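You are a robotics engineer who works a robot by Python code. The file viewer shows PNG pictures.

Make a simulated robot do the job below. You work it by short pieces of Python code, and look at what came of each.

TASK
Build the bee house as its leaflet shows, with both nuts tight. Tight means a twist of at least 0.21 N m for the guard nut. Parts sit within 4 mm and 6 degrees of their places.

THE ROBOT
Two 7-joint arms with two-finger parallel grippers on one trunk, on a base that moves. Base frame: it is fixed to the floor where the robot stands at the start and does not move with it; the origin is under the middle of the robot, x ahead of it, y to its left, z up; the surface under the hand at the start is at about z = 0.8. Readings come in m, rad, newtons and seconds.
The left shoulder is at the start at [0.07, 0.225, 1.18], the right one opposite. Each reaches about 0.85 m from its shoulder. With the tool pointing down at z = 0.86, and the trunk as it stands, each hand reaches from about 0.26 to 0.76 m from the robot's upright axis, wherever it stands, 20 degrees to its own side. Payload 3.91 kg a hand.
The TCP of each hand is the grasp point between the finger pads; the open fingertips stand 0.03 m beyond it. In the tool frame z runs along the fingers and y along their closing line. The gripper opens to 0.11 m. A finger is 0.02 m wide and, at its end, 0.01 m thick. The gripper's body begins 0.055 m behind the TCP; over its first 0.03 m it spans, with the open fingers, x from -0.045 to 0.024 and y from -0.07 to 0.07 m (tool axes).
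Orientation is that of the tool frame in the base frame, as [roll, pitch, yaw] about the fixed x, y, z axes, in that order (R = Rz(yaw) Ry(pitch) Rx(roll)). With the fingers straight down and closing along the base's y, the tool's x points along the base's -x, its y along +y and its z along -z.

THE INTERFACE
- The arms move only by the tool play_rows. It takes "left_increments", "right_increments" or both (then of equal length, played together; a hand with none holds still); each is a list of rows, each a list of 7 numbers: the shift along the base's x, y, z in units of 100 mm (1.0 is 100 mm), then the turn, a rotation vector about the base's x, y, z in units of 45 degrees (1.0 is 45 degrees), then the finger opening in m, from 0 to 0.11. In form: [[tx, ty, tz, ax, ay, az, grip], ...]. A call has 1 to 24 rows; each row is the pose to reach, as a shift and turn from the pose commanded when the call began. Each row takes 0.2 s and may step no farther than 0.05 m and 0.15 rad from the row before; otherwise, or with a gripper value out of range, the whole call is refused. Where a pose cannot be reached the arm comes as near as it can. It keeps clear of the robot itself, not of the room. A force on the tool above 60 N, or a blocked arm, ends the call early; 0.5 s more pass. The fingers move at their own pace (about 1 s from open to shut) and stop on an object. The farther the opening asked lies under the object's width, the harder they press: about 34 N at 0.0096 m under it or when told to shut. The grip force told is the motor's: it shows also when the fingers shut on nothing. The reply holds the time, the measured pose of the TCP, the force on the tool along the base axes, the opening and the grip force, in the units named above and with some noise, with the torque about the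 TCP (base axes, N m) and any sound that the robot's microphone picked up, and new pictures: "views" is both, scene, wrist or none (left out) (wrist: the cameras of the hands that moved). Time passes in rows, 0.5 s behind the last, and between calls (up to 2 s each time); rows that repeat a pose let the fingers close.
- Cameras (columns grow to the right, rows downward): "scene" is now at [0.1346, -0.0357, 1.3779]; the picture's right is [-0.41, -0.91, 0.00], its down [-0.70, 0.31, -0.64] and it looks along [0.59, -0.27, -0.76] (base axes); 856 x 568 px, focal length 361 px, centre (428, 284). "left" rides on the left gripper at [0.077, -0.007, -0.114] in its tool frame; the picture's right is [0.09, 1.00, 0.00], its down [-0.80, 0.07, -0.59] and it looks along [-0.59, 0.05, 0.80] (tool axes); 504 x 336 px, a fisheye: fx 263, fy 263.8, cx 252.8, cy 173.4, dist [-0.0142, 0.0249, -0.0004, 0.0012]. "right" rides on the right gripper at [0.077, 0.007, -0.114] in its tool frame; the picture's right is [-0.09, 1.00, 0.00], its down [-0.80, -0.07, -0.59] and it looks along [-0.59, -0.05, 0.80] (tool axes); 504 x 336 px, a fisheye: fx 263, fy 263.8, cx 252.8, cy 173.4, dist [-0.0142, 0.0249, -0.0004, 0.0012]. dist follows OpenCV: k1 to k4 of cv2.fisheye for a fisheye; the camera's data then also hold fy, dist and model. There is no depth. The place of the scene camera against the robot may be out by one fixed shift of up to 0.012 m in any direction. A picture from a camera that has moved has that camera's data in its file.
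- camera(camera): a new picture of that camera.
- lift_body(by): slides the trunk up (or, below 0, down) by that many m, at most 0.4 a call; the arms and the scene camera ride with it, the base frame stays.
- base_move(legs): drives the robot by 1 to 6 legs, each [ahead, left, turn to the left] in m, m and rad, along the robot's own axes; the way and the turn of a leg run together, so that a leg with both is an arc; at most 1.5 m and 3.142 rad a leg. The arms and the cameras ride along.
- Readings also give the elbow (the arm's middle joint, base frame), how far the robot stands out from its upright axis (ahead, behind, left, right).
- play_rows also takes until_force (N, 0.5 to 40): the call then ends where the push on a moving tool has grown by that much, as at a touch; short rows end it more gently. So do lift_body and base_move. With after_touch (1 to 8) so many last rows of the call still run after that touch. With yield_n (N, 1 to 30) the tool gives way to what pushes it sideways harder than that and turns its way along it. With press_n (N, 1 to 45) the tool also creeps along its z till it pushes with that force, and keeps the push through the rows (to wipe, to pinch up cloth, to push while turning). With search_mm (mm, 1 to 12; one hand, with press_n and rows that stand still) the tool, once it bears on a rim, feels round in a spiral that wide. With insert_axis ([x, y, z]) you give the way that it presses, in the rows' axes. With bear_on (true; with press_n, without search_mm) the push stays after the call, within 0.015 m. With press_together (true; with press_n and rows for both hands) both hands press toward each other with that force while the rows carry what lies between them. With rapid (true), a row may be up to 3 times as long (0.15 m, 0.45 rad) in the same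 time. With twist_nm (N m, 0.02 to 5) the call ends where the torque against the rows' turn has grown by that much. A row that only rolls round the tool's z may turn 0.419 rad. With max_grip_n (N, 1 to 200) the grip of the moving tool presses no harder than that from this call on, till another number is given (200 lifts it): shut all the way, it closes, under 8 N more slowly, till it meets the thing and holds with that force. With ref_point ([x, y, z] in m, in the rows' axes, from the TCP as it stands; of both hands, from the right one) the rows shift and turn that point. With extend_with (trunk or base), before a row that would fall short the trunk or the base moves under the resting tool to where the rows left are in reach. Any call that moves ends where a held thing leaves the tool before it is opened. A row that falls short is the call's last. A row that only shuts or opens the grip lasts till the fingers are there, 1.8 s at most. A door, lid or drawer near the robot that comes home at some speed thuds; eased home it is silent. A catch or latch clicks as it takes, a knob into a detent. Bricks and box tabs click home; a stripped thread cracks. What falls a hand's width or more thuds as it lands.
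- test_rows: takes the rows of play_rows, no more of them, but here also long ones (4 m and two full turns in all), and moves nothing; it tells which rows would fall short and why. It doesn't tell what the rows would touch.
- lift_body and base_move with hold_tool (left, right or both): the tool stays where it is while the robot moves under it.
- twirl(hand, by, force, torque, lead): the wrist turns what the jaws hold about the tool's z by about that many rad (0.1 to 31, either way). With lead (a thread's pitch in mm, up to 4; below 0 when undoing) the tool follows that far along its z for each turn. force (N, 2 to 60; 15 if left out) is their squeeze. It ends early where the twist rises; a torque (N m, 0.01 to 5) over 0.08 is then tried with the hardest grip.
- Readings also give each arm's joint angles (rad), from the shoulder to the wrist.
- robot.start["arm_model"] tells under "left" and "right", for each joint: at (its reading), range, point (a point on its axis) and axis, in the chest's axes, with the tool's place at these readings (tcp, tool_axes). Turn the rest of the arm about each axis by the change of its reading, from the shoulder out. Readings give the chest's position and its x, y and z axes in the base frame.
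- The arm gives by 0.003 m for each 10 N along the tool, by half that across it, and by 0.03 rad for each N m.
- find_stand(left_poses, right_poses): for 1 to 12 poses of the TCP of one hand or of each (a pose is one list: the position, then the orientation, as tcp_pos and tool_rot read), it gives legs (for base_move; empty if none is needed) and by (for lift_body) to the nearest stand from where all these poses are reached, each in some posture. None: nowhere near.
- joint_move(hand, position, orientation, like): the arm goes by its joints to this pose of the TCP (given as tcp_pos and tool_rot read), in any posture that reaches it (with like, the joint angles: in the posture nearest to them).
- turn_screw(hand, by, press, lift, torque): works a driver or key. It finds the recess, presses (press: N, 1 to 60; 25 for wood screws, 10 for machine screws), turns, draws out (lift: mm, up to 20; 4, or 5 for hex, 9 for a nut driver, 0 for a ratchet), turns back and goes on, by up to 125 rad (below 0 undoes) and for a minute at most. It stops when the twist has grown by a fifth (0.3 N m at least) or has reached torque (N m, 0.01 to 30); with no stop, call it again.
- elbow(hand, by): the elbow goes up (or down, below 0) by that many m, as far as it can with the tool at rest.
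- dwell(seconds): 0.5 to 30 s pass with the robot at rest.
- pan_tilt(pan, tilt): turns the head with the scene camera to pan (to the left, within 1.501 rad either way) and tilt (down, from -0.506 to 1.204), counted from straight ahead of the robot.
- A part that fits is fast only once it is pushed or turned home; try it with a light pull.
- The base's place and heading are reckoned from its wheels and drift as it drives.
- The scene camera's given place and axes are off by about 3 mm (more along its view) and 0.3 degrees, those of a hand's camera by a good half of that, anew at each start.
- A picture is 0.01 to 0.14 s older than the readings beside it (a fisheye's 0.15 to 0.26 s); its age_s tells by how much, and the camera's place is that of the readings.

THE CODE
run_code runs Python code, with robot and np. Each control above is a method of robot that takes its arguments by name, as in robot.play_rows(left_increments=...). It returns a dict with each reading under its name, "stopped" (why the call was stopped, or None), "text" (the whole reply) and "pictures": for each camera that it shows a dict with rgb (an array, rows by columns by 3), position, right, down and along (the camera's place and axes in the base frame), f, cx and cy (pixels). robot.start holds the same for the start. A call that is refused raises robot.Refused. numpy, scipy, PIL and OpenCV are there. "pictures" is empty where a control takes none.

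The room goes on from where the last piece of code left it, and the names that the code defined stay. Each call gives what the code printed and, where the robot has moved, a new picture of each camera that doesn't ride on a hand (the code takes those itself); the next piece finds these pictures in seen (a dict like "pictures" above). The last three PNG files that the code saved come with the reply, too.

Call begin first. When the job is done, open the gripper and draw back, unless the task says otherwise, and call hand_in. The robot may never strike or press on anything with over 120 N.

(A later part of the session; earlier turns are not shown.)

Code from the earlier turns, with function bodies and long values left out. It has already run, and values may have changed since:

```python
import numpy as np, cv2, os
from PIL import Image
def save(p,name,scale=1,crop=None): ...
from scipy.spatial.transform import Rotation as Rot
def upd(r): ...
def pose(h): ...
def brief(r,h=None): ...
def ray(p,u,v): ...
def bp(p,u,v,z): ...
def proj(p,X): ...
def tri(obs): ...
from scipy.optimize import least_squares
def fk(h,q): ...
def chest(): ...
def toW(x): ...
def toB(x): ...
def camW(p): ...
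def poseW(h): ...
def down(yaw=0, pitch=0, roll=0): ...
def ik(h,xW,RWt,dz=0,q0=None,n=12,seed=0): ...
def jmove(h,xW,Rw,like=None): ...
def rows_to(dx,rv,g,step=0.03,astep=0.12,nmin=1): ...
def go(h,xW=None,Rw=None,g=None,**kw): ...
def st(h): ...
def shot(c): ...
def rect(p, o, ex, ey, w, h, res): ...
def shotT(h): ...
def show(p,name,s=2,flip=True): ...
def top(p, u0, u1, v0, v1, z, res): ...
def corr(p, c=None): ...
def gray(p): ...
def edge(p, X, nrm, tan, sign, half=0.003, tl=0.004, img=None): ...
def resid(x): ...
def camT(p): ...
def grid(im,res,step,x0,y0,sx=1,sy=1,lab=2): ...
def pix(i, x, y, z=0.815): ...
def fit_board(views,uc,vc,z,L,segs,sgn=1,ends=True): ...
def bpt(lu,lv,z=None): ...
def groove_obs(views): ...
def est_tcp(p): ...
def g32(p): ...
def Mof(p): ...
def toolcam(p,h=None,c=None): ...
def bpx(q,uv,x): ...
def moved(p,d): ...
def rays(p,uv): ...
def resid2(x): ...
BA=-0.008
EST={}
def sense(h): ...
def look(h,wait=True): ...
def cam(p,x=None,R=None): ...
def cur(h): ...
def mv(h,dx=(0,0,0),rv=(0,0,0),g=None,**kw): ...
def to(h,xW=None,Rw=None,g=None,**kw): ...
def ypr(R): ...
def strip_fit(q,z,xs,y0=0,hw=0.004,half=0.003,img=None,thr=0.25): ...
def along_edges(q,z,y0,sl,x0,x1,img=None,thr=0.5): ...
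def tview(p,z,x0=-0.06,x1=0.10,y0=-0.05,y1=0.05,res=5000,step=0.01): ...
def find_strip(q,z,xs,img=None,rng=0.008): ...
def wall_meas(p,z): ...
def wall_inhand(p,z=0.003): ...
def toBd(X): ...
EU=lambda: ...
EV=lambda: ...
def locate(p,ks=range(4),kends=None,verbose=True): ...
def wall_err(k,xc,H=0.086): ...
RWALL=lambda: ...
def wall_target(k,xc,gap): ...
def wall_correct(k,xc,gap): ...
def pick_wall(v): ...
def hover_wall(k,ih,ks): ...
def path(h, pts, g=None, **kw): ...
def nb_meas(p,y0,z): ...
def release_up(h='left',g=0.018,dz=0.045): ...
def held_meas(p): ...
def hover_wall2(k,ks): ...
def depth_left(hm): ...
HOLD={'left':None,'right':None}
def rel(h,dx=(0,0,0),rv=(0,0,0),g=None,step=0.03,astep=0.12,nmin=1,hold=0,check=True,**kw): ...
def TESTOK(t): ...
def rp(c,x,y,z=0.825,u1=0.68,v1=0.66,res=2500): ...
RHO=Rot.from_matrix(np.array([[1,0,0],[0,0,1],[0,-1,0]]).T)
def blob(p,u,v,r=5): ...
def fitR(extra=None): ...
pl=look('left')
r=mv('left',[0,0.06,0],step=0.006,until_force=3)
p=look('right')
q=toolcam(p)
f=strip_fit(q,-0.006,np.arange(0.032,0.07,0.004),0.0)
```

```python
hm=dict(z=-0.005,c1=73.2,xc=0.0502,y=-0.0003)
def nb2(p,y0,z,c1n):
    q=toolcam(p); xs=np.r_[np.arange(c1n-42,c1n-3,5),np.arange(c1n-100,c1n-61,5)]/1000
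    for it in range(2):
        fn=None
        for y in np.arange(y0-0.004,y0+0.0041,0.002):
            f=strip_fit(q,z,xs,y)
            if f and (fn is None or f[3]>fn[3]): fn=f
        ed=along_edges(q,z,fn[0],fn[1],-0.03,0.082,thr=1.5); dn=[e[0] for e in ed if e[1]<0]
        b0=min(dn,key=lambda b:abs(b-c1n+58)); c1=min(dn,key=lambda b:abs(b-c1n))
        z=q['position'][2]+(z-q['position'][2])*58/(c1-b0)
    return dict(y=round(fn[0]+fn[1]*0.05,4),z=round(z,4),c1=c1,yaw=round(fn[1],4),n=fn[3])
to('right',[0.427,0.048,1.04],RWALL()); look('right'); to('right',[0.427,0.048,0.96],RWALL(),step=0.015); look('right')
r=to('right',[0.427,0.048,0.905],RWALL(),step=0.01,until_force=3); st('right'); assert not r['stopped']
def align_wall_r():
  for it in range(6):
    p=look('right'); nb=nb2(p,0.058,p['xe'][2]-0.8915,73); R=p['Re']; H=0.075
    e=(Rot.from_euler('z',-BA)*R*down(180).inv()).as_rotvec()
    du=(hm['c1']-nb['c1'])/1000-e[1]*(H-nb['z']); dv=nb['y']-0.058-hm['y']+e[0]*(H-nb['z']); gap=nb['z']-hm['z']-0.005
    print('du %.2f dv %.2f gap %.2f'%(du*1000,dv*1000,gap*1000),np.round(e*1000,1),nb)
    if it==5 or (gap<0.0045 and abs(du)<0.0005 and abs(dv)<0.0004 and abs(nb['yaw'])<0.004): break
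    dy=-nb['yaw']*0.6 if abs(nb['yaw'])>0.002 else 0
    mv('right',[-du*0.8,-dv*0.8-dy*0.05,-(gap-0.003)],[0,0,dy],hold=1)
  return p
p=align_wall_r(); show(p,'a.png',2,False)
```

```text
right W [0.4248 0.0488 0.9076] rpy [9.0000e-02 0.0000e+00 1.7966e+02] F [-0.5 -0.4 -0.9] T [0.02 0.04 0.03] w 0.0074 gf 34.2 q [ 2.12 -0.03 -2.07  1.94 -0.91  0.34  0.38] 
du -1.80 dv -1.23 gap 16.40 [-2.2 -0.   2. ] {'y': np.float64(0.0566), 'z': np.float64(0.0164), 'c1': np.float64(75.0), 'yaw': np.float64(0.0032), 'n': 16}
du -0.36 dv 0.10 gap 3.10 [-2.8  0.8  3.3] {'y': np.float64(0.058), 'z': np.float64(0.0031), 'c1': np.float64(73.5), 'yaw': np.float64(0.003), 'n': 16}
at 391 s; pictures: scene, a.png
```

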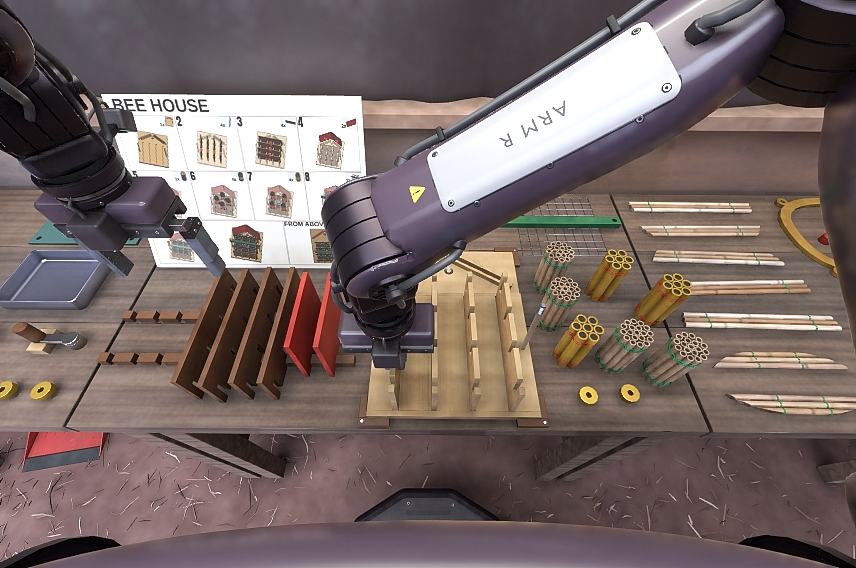

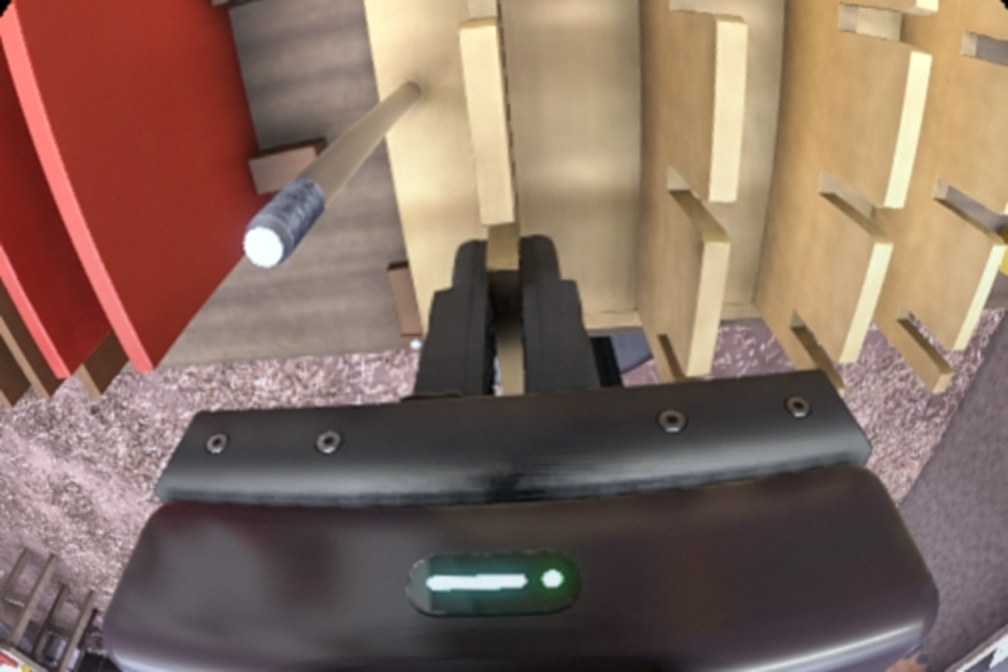

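```python
r=mv('right',[0,0,-0.013],step=0.001,until_force=3); st('right')
p=look('right'); print(nb2(p,0.058,p['xe'][2]-0.8915,73), along_edges(toolcam(p),-0.005,0,0,0.0,0.08,thr=1.5)); show(p,'a.png',2,False)
```

```text
right W [0.4279 0.0486 0.892 ] rpy [9.0000e-02 0.0000e+00 1.7966e+02] F [-0.2  0.3  0.1] T [0.01 0.04 0.02] w 0.0074 gf 34.2 q [ 2.09 -0.04 -2.09  1.92 -0.9   0.31  0.37] STOP: stopped in row 3 (right hand): the force on the tool changed by as much as was asked; the commanded pose now lies on the row's line, as far along as the tool got
{'y': np.float64(0.0576), 'z': np.float64(0.0017), 'c1': np.float64(72.6), 'yaw': np.float64(0.003), 'n': 16} [(np.float64(15.1), np.float64(5.6)), (np.float64(27.4), np.float64(6.8)), (np.float64(73.2), np.float64(-4.9)), (np.float64(75.4), np.float64(2.9))]
at 392 s; pictures: scene, a.png
```

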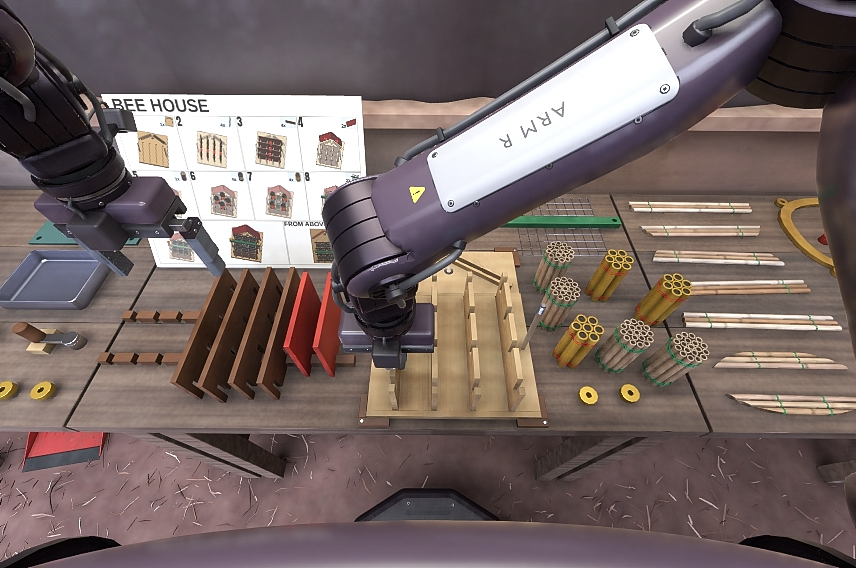

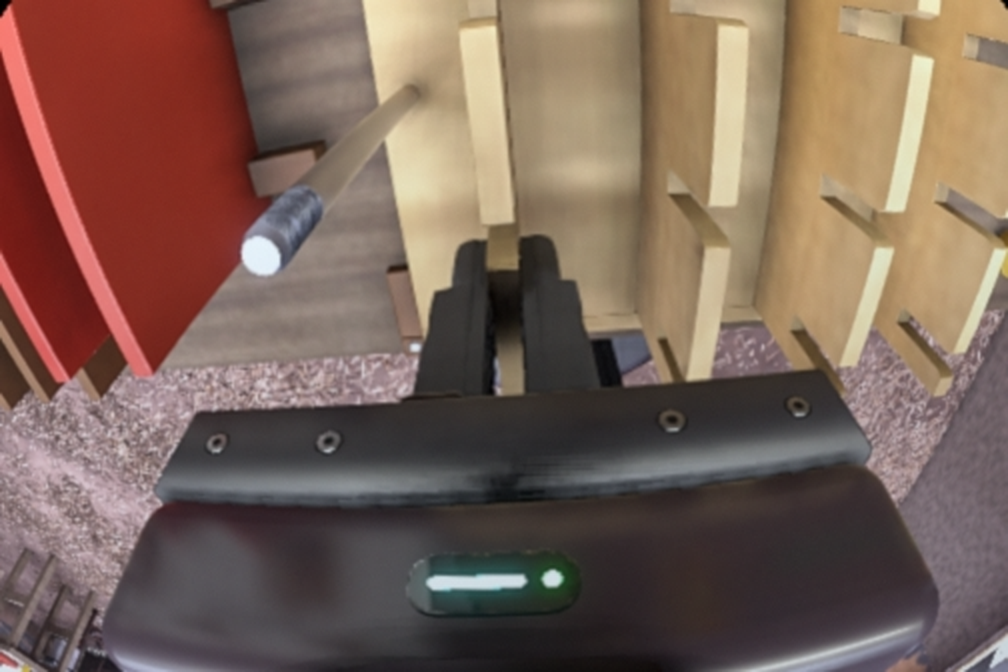

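```python
def rep():
    st('right'); p=look('right'); print(nb2(p,0.058,p['xe'][2]-0.8915,73), along_edges(toolcam(p),-0.005,0,0,0.0,0.08,thr=1.5)); return p
pts=[(-0.0008*min(1,i/5),0.0005*min(1,i/5),0,-0.002*min(1,i/5)) for i in range(1,13)]
r=path('right',pts,press_n=2); p=rep(); show(p,'a.png',2,False)
```

```text
right W [0.4273 0.048  0.8909] rpy [  0.21  -0.46 179.71] F [-0.4  0.1 -0.4] T [0.   0.02 0.02] w 0.0074 gf 33.6 q [ 2.09 -0.04 -2.09  1.92 -0.9   0.32  0.37] 
{'y': np.float64(0.0575), 'z': np.float64(-0.0), 'c1': np.float64(73.0), 'yaw': np.float64(0.0037), 'n': 16} [(np.float64(15.1), np.float64(4.9)), (np.float64(27.4), np.float64(7.4)), (np.float64(73.2), np.float64(-5.1)), (np.float64(75.4), np.float64(3.1))]
at 396 s; pictures: scene, a.png
```

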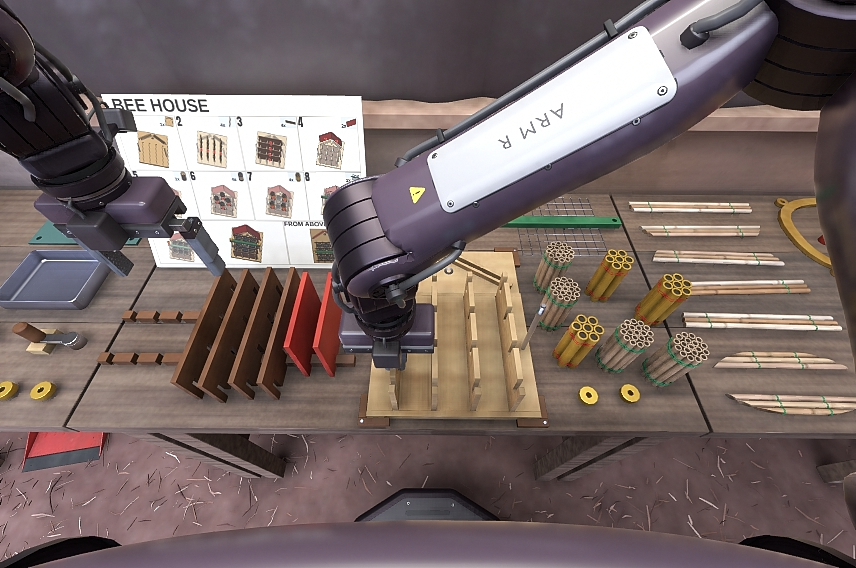

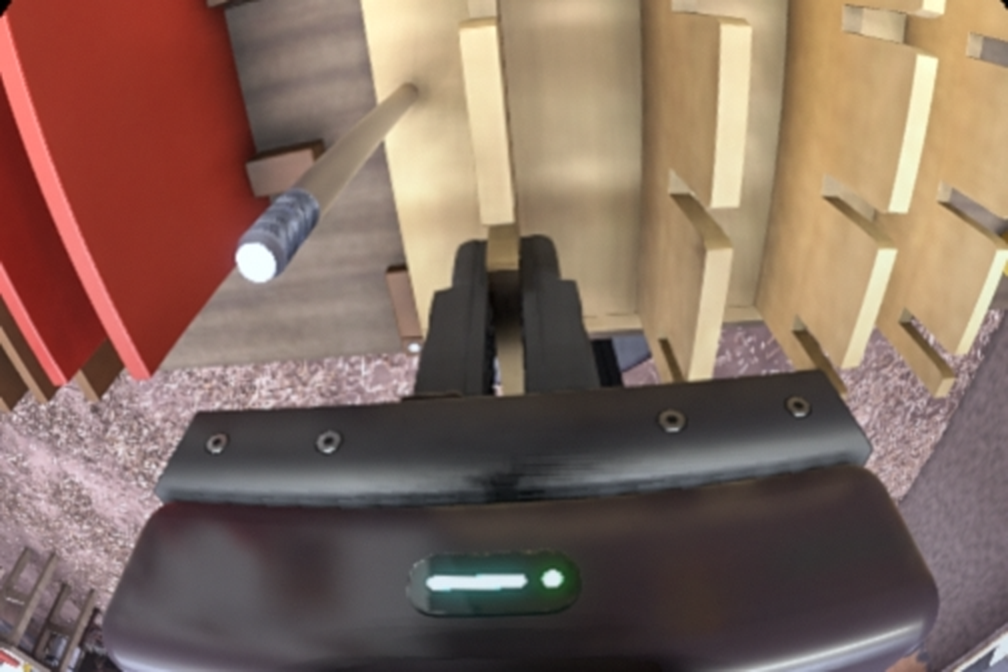

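```python
r=mv('right',[0,0,-0.009],step=0.0006,until_force=3); p=rep()
r=upd(robot.dwell(seconds=1)); print([l for l in r['text'].split('\n') if 'right' in l and ('force' in l or 'torque' in l)])
```

```text
right W [0.4266 0.0498 0.8851] rpy [ 3.200e-01 -1.100e-01  1.796e+02] F [-0.5 -0.1  0.6] T [ 0.01 -0.08 -0.02] w 0.0074 gf 34.4 q [ 2.08 -0.05 -2.1   1.91 -0.9   0.3   0.37] STOP: stopped in row 9 (right hand): the force on the tool changed by as much as was asked; the commanded pose now lies on the row's line, as far along as the tool got
{'y': np.float64(0.0581), 'z': np.float64(-0.0036), 'c1': np.float64(72.9), 'yaw': np.float64(0.0024), 'n': 16} [(np.float64(15.1), np.float64(5.2)), (np.float64(27.4), np.float64(7.0)), (np.float64(73.2), np.float64(-5.0)), (np.float64(75.4), np.float64(3.0))]
['right_contact_force: [-1.2, -0.3, 0.4]', 'right_mean force: [-0.01, -0.16, 0.43]', 'right_ft_torque: [-0.02, -0.11, -0.02]', 'right_grasp_force: 34.6']
at 399 s; pictures: scene
```

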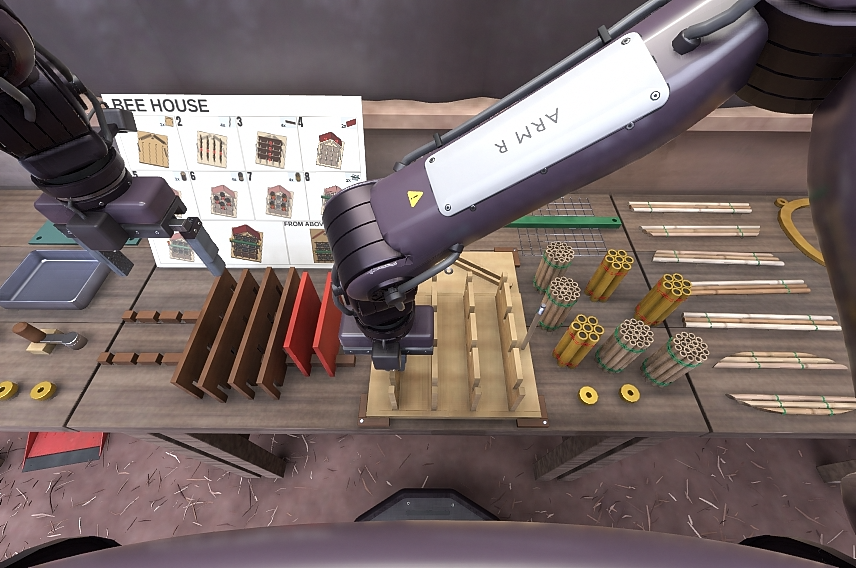

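```python
HOLD['right']=None
release_up('right'); mv('right',[0,0,0.07]); mv('right',g=0.11,hold=1)
to('right',[0.51,-0.03,0.99],down(180)); p1_=look('right'); to('right',[0.50,-0.06,0.99],down(90)); p2_=look('right')
ims=[grid(top(cam(p),0.36,0.60,-0.15,0.09,0.8915,3000),3000,0.02,0.09,0.60,-1,-1,lab=1) for p in [p1_,p2_]]
Image.fromarray(np.hstack(ims)).save('a.png')
to('right',[0.50,-0.3,1.08],down(150)); save(shot('scene'),'b.png',4,(340,230,580,440))
```

```text
right W [0.4259 0.0493 0.9308] rpy [ 3.200e-01 -1.100e-01  1.796e+02] F [-1.1  0.2  0. ] T [ 0.02 -0.03  0.01] w 0.0183 gf 0.0 q [ 2.16 -0.   -2.02  1.94 -0.95  0.4   0.37]
at 414 s; pictures: scene, a.png, b.png
```

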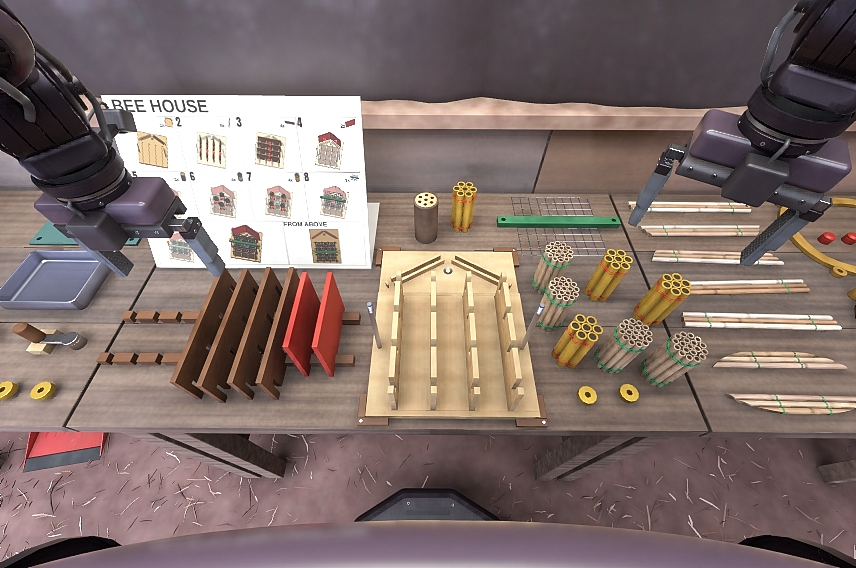

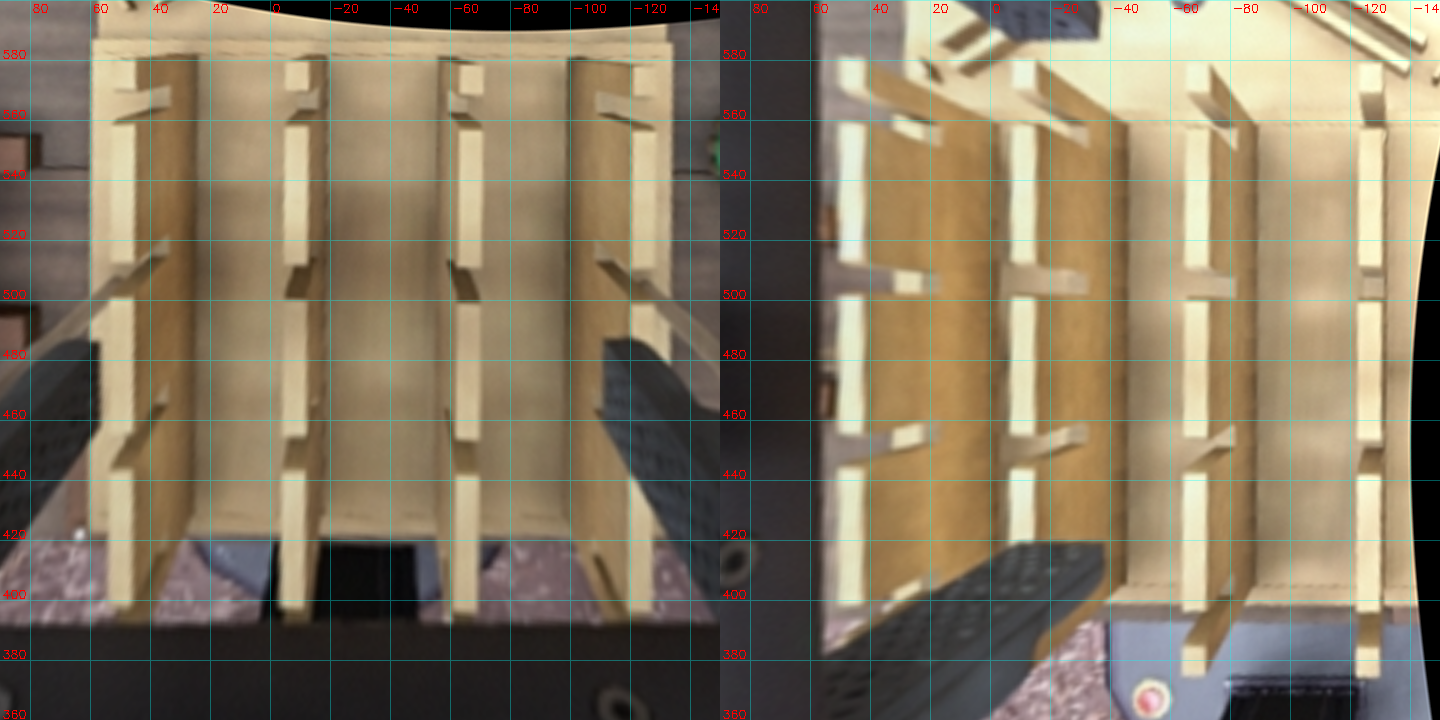

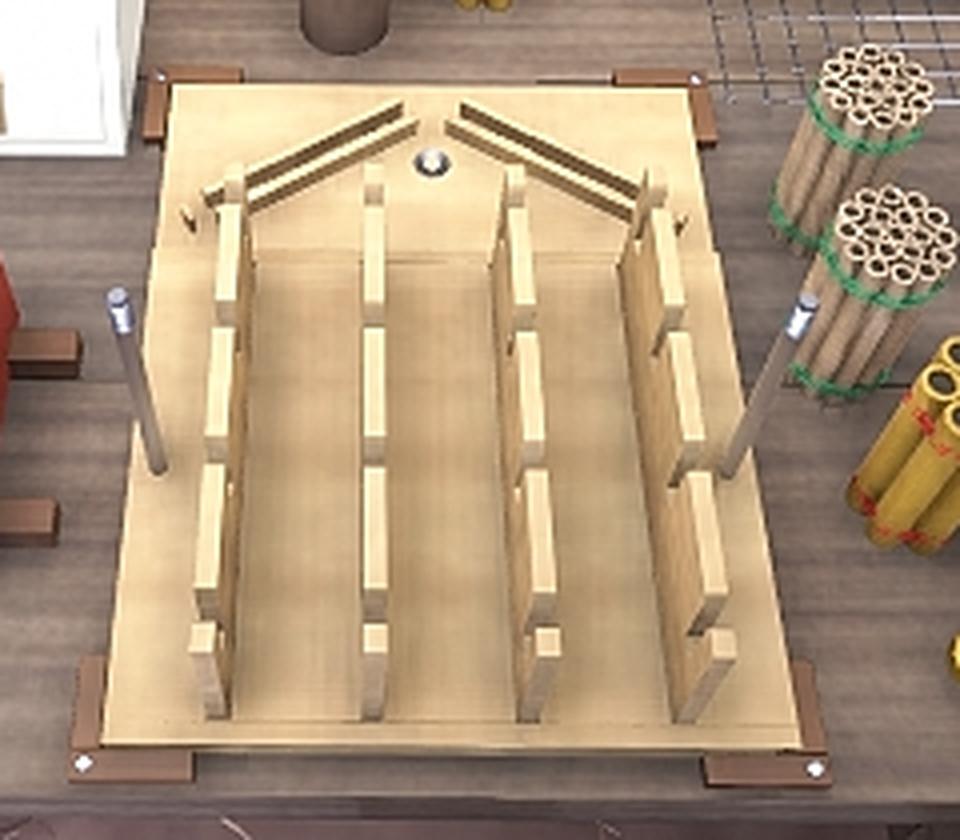

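```python
r=upd(robot.lift_body(by=0.04)); EST['left']=None; EST['right']=None; look('left')
to('left',[0.527,0.233,0.98],down(179.4)); to('left',[0.527,0.233,0.945],down(179.4)); st('left'); p=look('left')
z=p['xe'][2]-0.877; q=toolcam(p); f=find_strip(q,z,np.arange(-0.05,0.065,0.008)); print(p['xe'],f); print(along_edges(q,z,f[0],f[1],0.05,0.08,thr=1.0))
Image.fromarray(tview(p,z,y0=-0.13,y1=0.07,x0=-0.08)).save('a.png')
```

```text
left W [0.5279 0.2334 0.9459] rpy [-9.0000e-02  6.0000e-02  1.7954e+02] F [0.8 0.7 0. ] T [ 0.01  0.03 -0.05] w 0.1098 gf 0.0 q [ 2.08  0.83 -2.25  1.94 -1.18  0.21 -0.54] 
[0.52765275 0.23329699 0.94535711] (np.float64(0.00040770833333332926), np.float64(0.0009374999999999992), np.float64(0.007919999999999986), 15, np.float64(7.145317036741987e-05))
[(np.float64(70.0), np.float64(-2.9)), (np.float64(72.1), np.float64(1.2))]
at 419 s; pictures: scene, a.png
```

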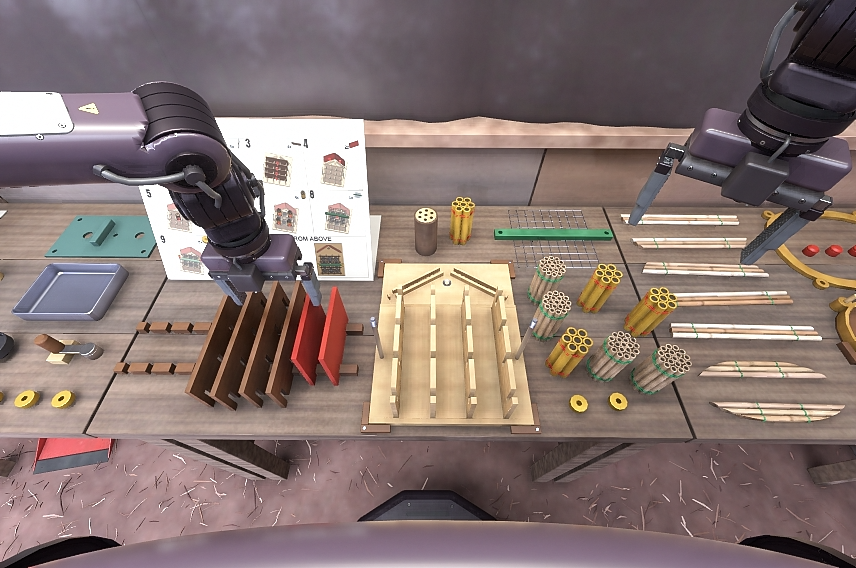

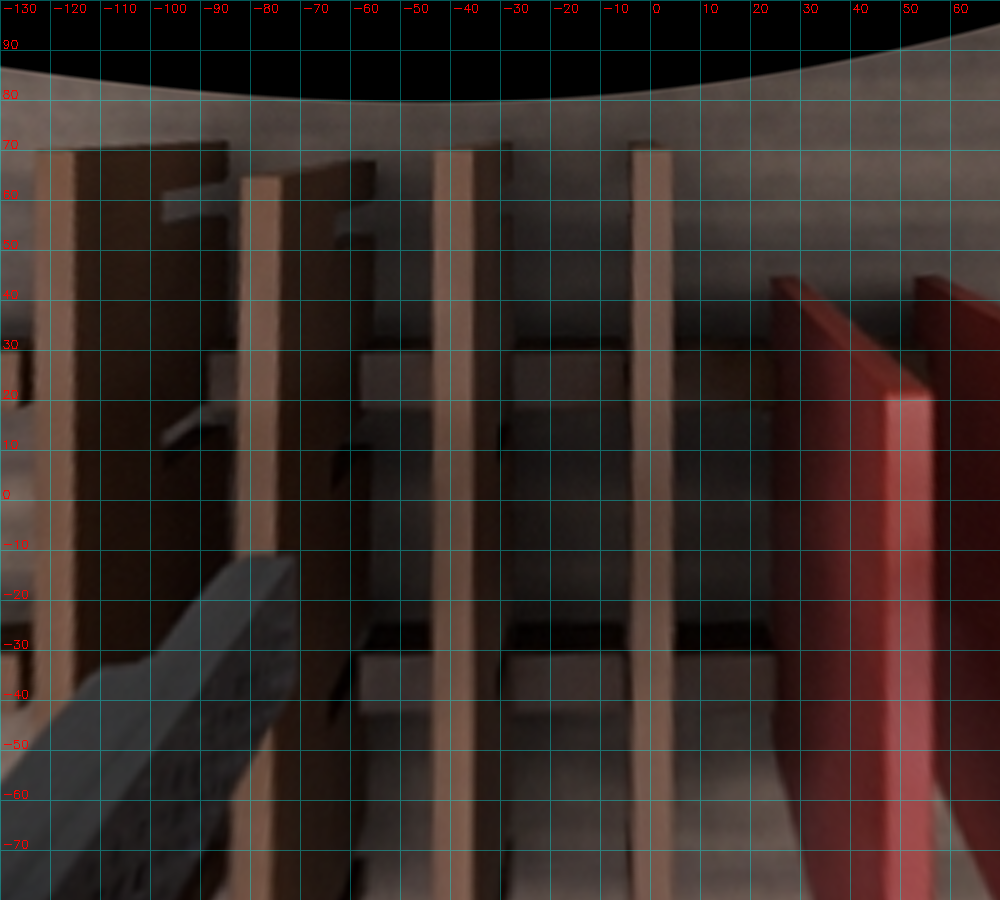

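```python
SH_TOP=0.877
def pick_shelf(v,u=0.527,first=False):
    h='left'
    if not first:
        to(h,[u,v,1.0],down(179.4),g=0.06); look(h); to(h,[u,v,0.945],down(179.4))
    p=look(h); z=p['xe'][2]-SH_TOP; q=toolcam(p); f=find_strip(q,z,np.arange(-0.0,0.065,0.005)); 
    ed=[e for e in along_edges(q,z,f[0],f[1],0.058,0.079,thr=0.8) if e[1]<0]; xe=min(ed,key=lambda e:e[1])[0]/1000; print(np.round(f,4),xe)
    mv(h,p['Re'].apply([xe-0.103,f[0],0]),[0,0,-f[1]*0.7],g=0.024,hold=4,step=0.01)
    for it in range(2):
        p=look(h); q=toolcam(p); f=find_strip(q,z,np.arange(0.015,0.075,0.005),rng=0.002); print(np.round(f,4))
        if abs(f[0])<0.0006: break
        mv(h,p['Re'].apply([0,f[0]*0.8,0]),hold=1)
    r=mv(h,[0,0,-(p['xe'][2]-SH_TOP+0.005)],step=0.01,until_force=4); assert not r['stopped'],r['stopped']
    pg=look(h)
    r=mv(h,g=0.0,hold=5); st(h); HOLD[h]=r['left_grip_width']; assert 0.005<HOLD[h]<0.01
    r=mv(h,[0,0,0.03],step=0.005,until_force=8); assert not r['stopped']
    p=look(h); print('in hand',strip_fit(toolcam(p),-0.005,np.arange(0.028,0.075,0.004)))
    x=cur(h)[0]; to(h,[x[0],x[1],1.0],step=0.02); st(h)
    return pg
pg=pick_shelf(0.233,first=True)
to('left',[0.50,0.18,1.04],down(179.4),step=0.02)
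BC=np.array([0.4775,-0.0385])
RSH=lambda: down(90+np.degrees(BA))
to('left',bpt(0.087,0,1.04),RSH(),step=0.02,astep=0.08); look('left'); to('left',bpt(0.087,0,0.98),RSH(),step=0.015); st('left')
p=look('left'); show(p,'a.png',2,False); save(shot('scene'),'b.png',4,(340,200,580,440))
```

```text
[4.0e-04 1.5e-03 7.9e-03 1.3e+01 1.0e-04] 0.07
[6.0e-04 4.0e-04 8.0e-03 1.2e+01 1.0e-04]
[6.0e-04 6.0e-04 8.0e-03 1.2e+01 1.0e-04]
left W [0.4938 0.234  0.8722] rpy [-1.5000e-01 -1.7000e-01  1.7937e+02] F [-0.3 -0.3  0.6] T [-0.04  0.11  0.01] w 0.0075 gf 33.9 q [ 1.82  0.89 -2.18  1.98 -1.13 -0.02 -0.55] 
in hand (np.float64(-4.609557109557104e-05), np.float64(0.001005244755244754), np.float64(0.007741666666666653), 12, np.float64(3.533129364742121e-05))
left W [0.4933 0.235  1.0015] rpy [-1.5000e-01 -1.7000e-01  1.7937e+02] F [-0.2  0.4  0. ] T [ 0.02 -0.    0.03] w 0.0075 gf 34.2 q [ 2.18  0.93 -2.14  2.09 -1.34  0.27 -0.49] 
left W [ 0.5634 -0.0394  0.9802] rpy [-0.21 -0.4  89.19] F [-0.7  0.3 -0.9] T [-0.02 -0.02  0.  ] w 0.0075 gf 34.2 q [ 2.09 -0.04 -2.16  1.5  -1.    0.55 -1.62]
at 441 s; pictures: scene, a.png, b.png
```

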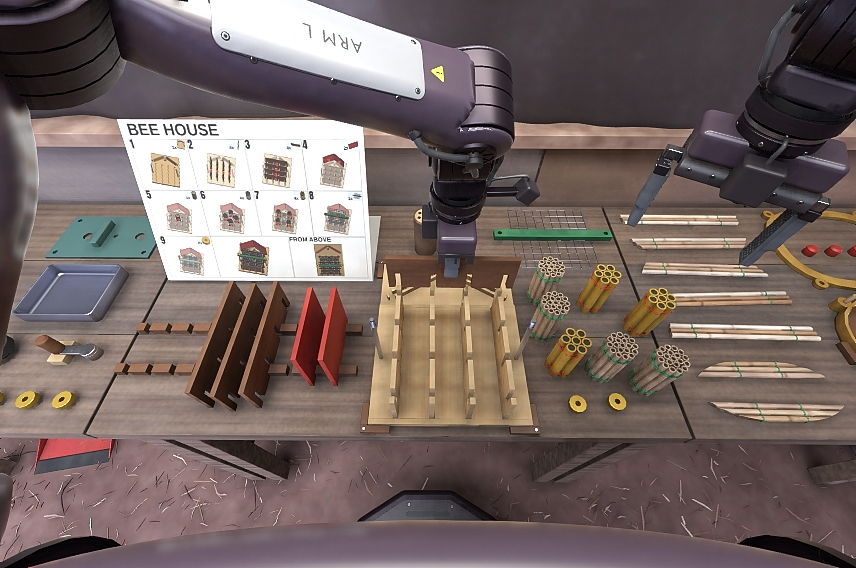

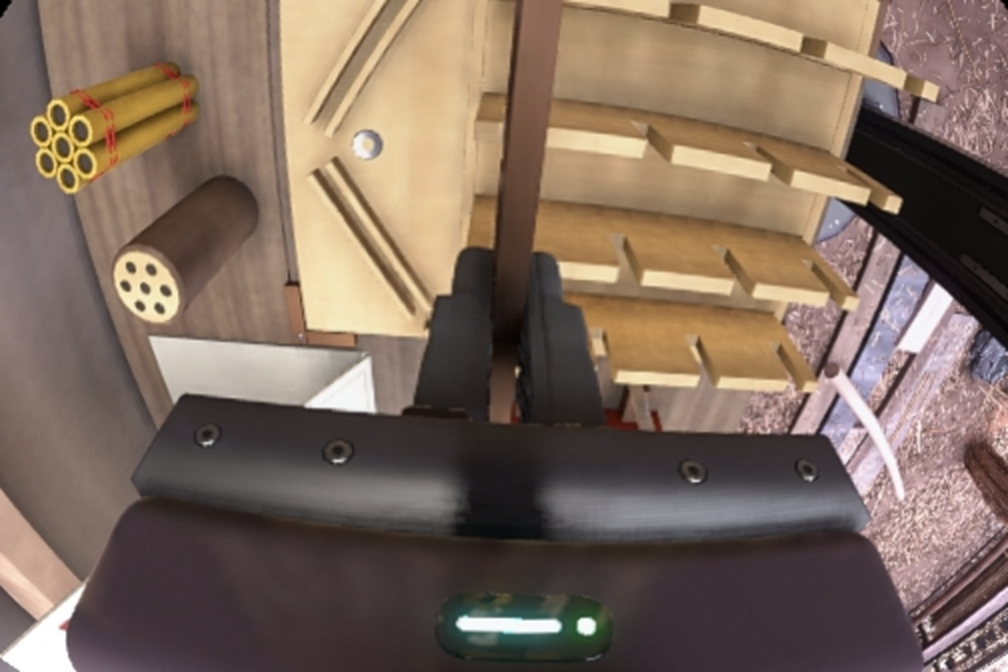

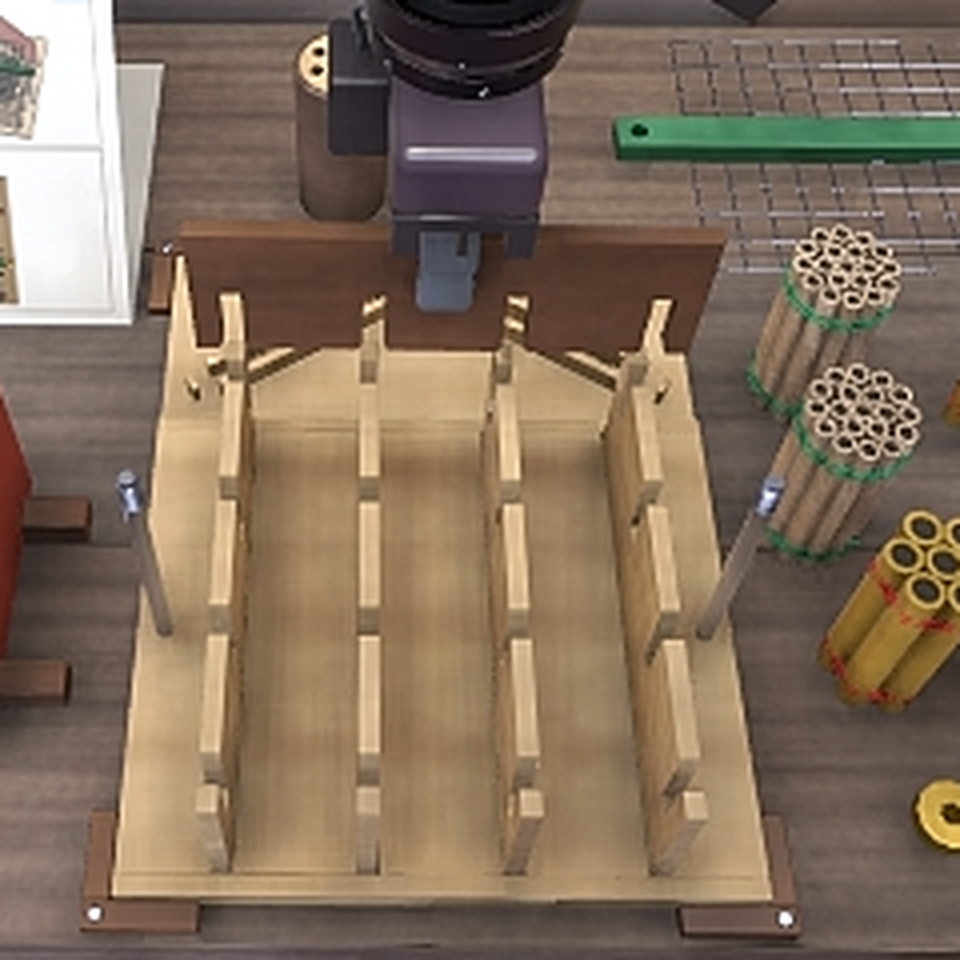

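```python
WT=0.8915
def fit_edges(p,feats,halves=(0.0035,0.0018),thr=0.8,verbose=True,sig=0.0003,prior=0.0015,setest=True):
    # feats: (X(3), normal(3), tangent(3), sign, tl)
    x0=p['xe'].copy(); R0_=p['Re']; x,R=x0,R0_; g=gray(p)
    for half in halves:
        c=cam(p,x,R); ob=[]
        for X,nr,tn,sg,tl in feats:
            e=edge(c,X,nr,tn,sg,half=half,tl=tl,img=g)
            if e and e[1]>thr and e[2].max()>110: ob.append(np.r_[X,nr,proj(c,e[0])[0]])
        ob=np.array(ob); D0=rays(p,ob[:,6:])
        def f(d):
            c=cam(p,x0+d[:3],Rot.from_rotvec(d[3:])*R0_); D=D0@Mof(c).T; X=c['position']+D*((ob[:,2]-c['position'][2])/D[:,2])[:,None]
            return np.r_[((X-ob[:,:3])*ob[:,3:6]).sum(1)/sig,d[:3]/prior,d[3:5]/0.0008,d[5]/0.004]
        s_=least_squares(f,np.zeros(6),loss='cauchy',x_scale=0.001); x=x0+s_.x[:3]; R=Rot.from_rotvec(s_.x[3:])*R0_
    rs=s_.fun[:len(ob)]; inl=np.abs(rs)<2; isu=np.abs(ob[:,3:6]@EU())>0.7
    if verbose: print('fit n',len(ob),'inliers u/v',int((inl&isu).sum()),int((inl&~isu).sum()),'d',np.round(s_.x*1000,2),'rms',np.round(np.std(rs[inl])*sig*1000,2))
    if setest: EST[p['hand']]=(x,R)
    p['xe']=x; p['Re']=R; p['ob']=ob; p['inl']=inl
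    return x,R
def wall_feats():
    F=[]
    for k in range(4):
        lv=(1.5-k)*0.058
        for uc in [-0.058,0,0.058]:
            for sd in [1,-1]:
                for du in [-0.014,0,0.014]: F.append((bpt(uc+du,lv+sd*0.004,WT),EV()*sd,EU(),-1,0.004))
                for dv in [-0.0012,0.0012]: F.append((bpt(uc+sd*0.023,lv+dv,WT),EU()*sd,EV(),-1,0.001))
    return F
def drawfit(p,name):
    im=cv2.resize(np.asarray(p['rgb']).astype(np.uint8),None,fx=2.5,fy=2.5,interpolation=cv2.INTER_CUBIC)
    for o,i in zip(p['ob'],p['inl']): cv2.circle(im,(int(o[6]*2.5+0.75),int(o[7]*2.5+0.75)),2,(0,200,0) if i else (255,0,0),-1)
    Image.fromarray(im).save(name)
def shelf_err(lu,xo=0.0):
    x,R=EST['left']; b=toBd(x+R.apply([xo,0,0.070])); e=(R*RSH().inv()).as_rotvec()
    return np.array([b[0]-lu,b[1],b[2]-WT]),e
x,R=fit_edges(p,wall_feats()); print(np.round(np.r_[shelf_err(0.087)]*1000,2)); drawfit(p,'a.png')
```

```text
fit n 94 inliers u/v 35 54 d [ 0.63  0.32 -0.81  3.21  5.19  6.23] rms 0.19
[ 0.03  0.88 17.66  9.52  3.5  -1.16]
at 441 s; pictures: a.png
```

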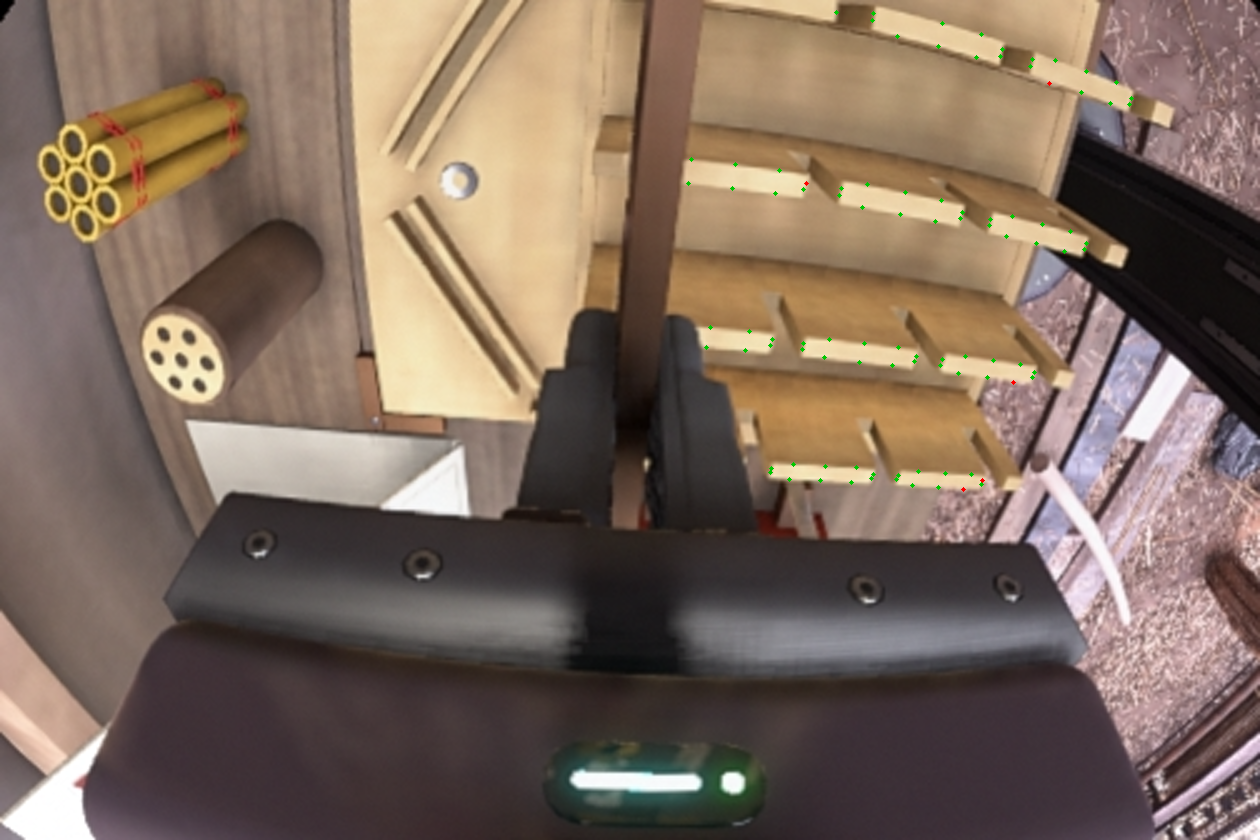

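```python
def align_shelf(lu,feats,xo=0.0):
    for it in range(5):
        p=look('left'); fit_edges(p,feats); e,rv=shelf_err(lu,xo); print(np.round(np.r_[e,rv]*1000,2))
        if it==4 or (e[2]<0.007 and abs(e[0])<0.0005 and abs(e[1])<0.0005 and abs(rv[2])<0.005): break
        r_=np.array([-rv[0]*0.4 if abs(rv[0])>0.006 else 0,-rv[1]*0.4 if abs(rv[1])>0.006 else 0,-rv[2]*0.6 if abs(rv[2])>0.003 else 0])
        d=-(EU()*e[0]+EV()*e[1])*0.85-np.cross(r_,[0,0,-0.07]); d[2]=-(e[2]-0.004)
        mv('left',d,r_,hold=1,step=0.006)
    return p
p=align_shelf(0.087,wall_feats())
r=mv('left',[0,0,-0.02],step=0.0015,until_force=4); st('left')
p=look('left'); print(np.round(np.r_[shelf_err(0.087)]*1000,2)); save(shot('scene'),'b.png',4,(340,200,580,440))
```

```text
fit n 94 inliers u/v 36 55 d [ 0.58  0.04 -0.5   3.67  6.45  6.56] rms 0.2
[-0.    0.76 17.53 10.06  4.66 -1.04]
fit n 95 inliers u/v 34 58 d [0.49 0.07 0.05 2.58 4.51 5.72] rms 0.19
[ 0.21 -0.24  4.51  2.22  3.89 -1.75]
left W [ 0.5641 -0.0391  0.9466] rpy [-0.09  0.11 89.19] F [ 0.7 -0.8 -1. ] T [-0.02 -0.01  0.01] w 0.0075 gf 33.7 q [ 2.02 -0.05 -2.19  1.48 -0.96  0.49 -1.61] 
[ -0.08  -0.47 -15.12  -0.5   -1.5   -6.31]
at 447 s; pictures: scene, b.png
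```

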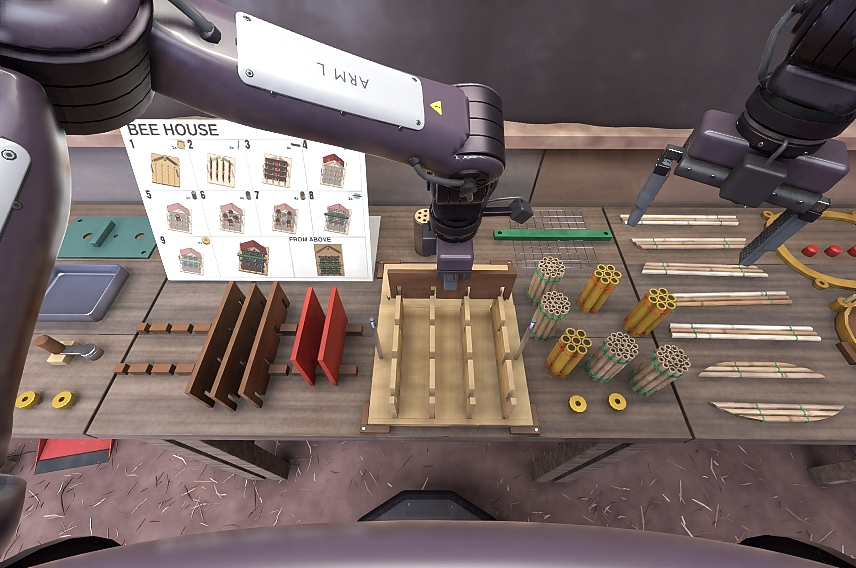

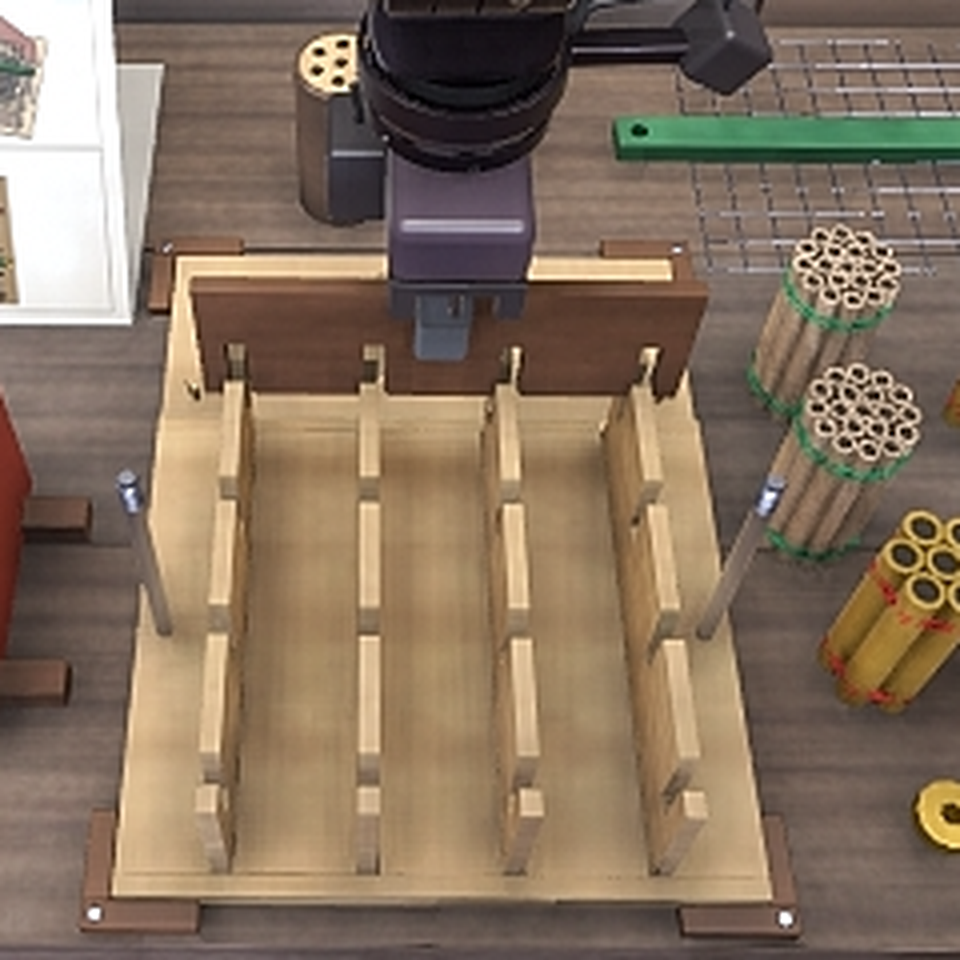

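```python
r=mv('left',[0,0,-0.034],step=0.0015,until_force=4); st('left')
if not r['stopped']:
    r=mv('left',[0,0,-0.032],step=0.0015,until_force=4); st('left')
p=look('left'); print(np.round(np.r_[shelf_err(0.087)]*1000,2)); save(shot('scene'),'b.png',4,(340,200,580,440)); show(p,'a.png',2,False)
```

```text
left W [ 0.5651 -0.0384  0.9129] rpy [-1.500e-01  6.000e-02  8.924e+01] F [-0.9  0.7 -0.1] T [0.01 0.03 0.05] w 0.0075 gf 34.7 q [ 1.95 -0.07 -2.22  1.46 -0.93  0.44 -1.61] 
left W [ 0.5641 -0.0385  0.8853] rpy [-1.500e-01 -6.000e-02  8.924e+01] F [-0.3  1.9 -1.4] T [0.11 0.05 0.03] w 0.0075 gf 33.9 q [ 1.9  -0.09 -2.26  1.42 -0.9   0.41 -1.61] STOP: stopped in row 21 (left hand): the force on the tool changed by as much as was asked; the commanded pose now lies on the row's line, as far along as the tool got
[ -0.3    0.42 -75.88   2.54  -0.84  -5.73]
at 457 s; pictures: scene, b.png, a.png
```

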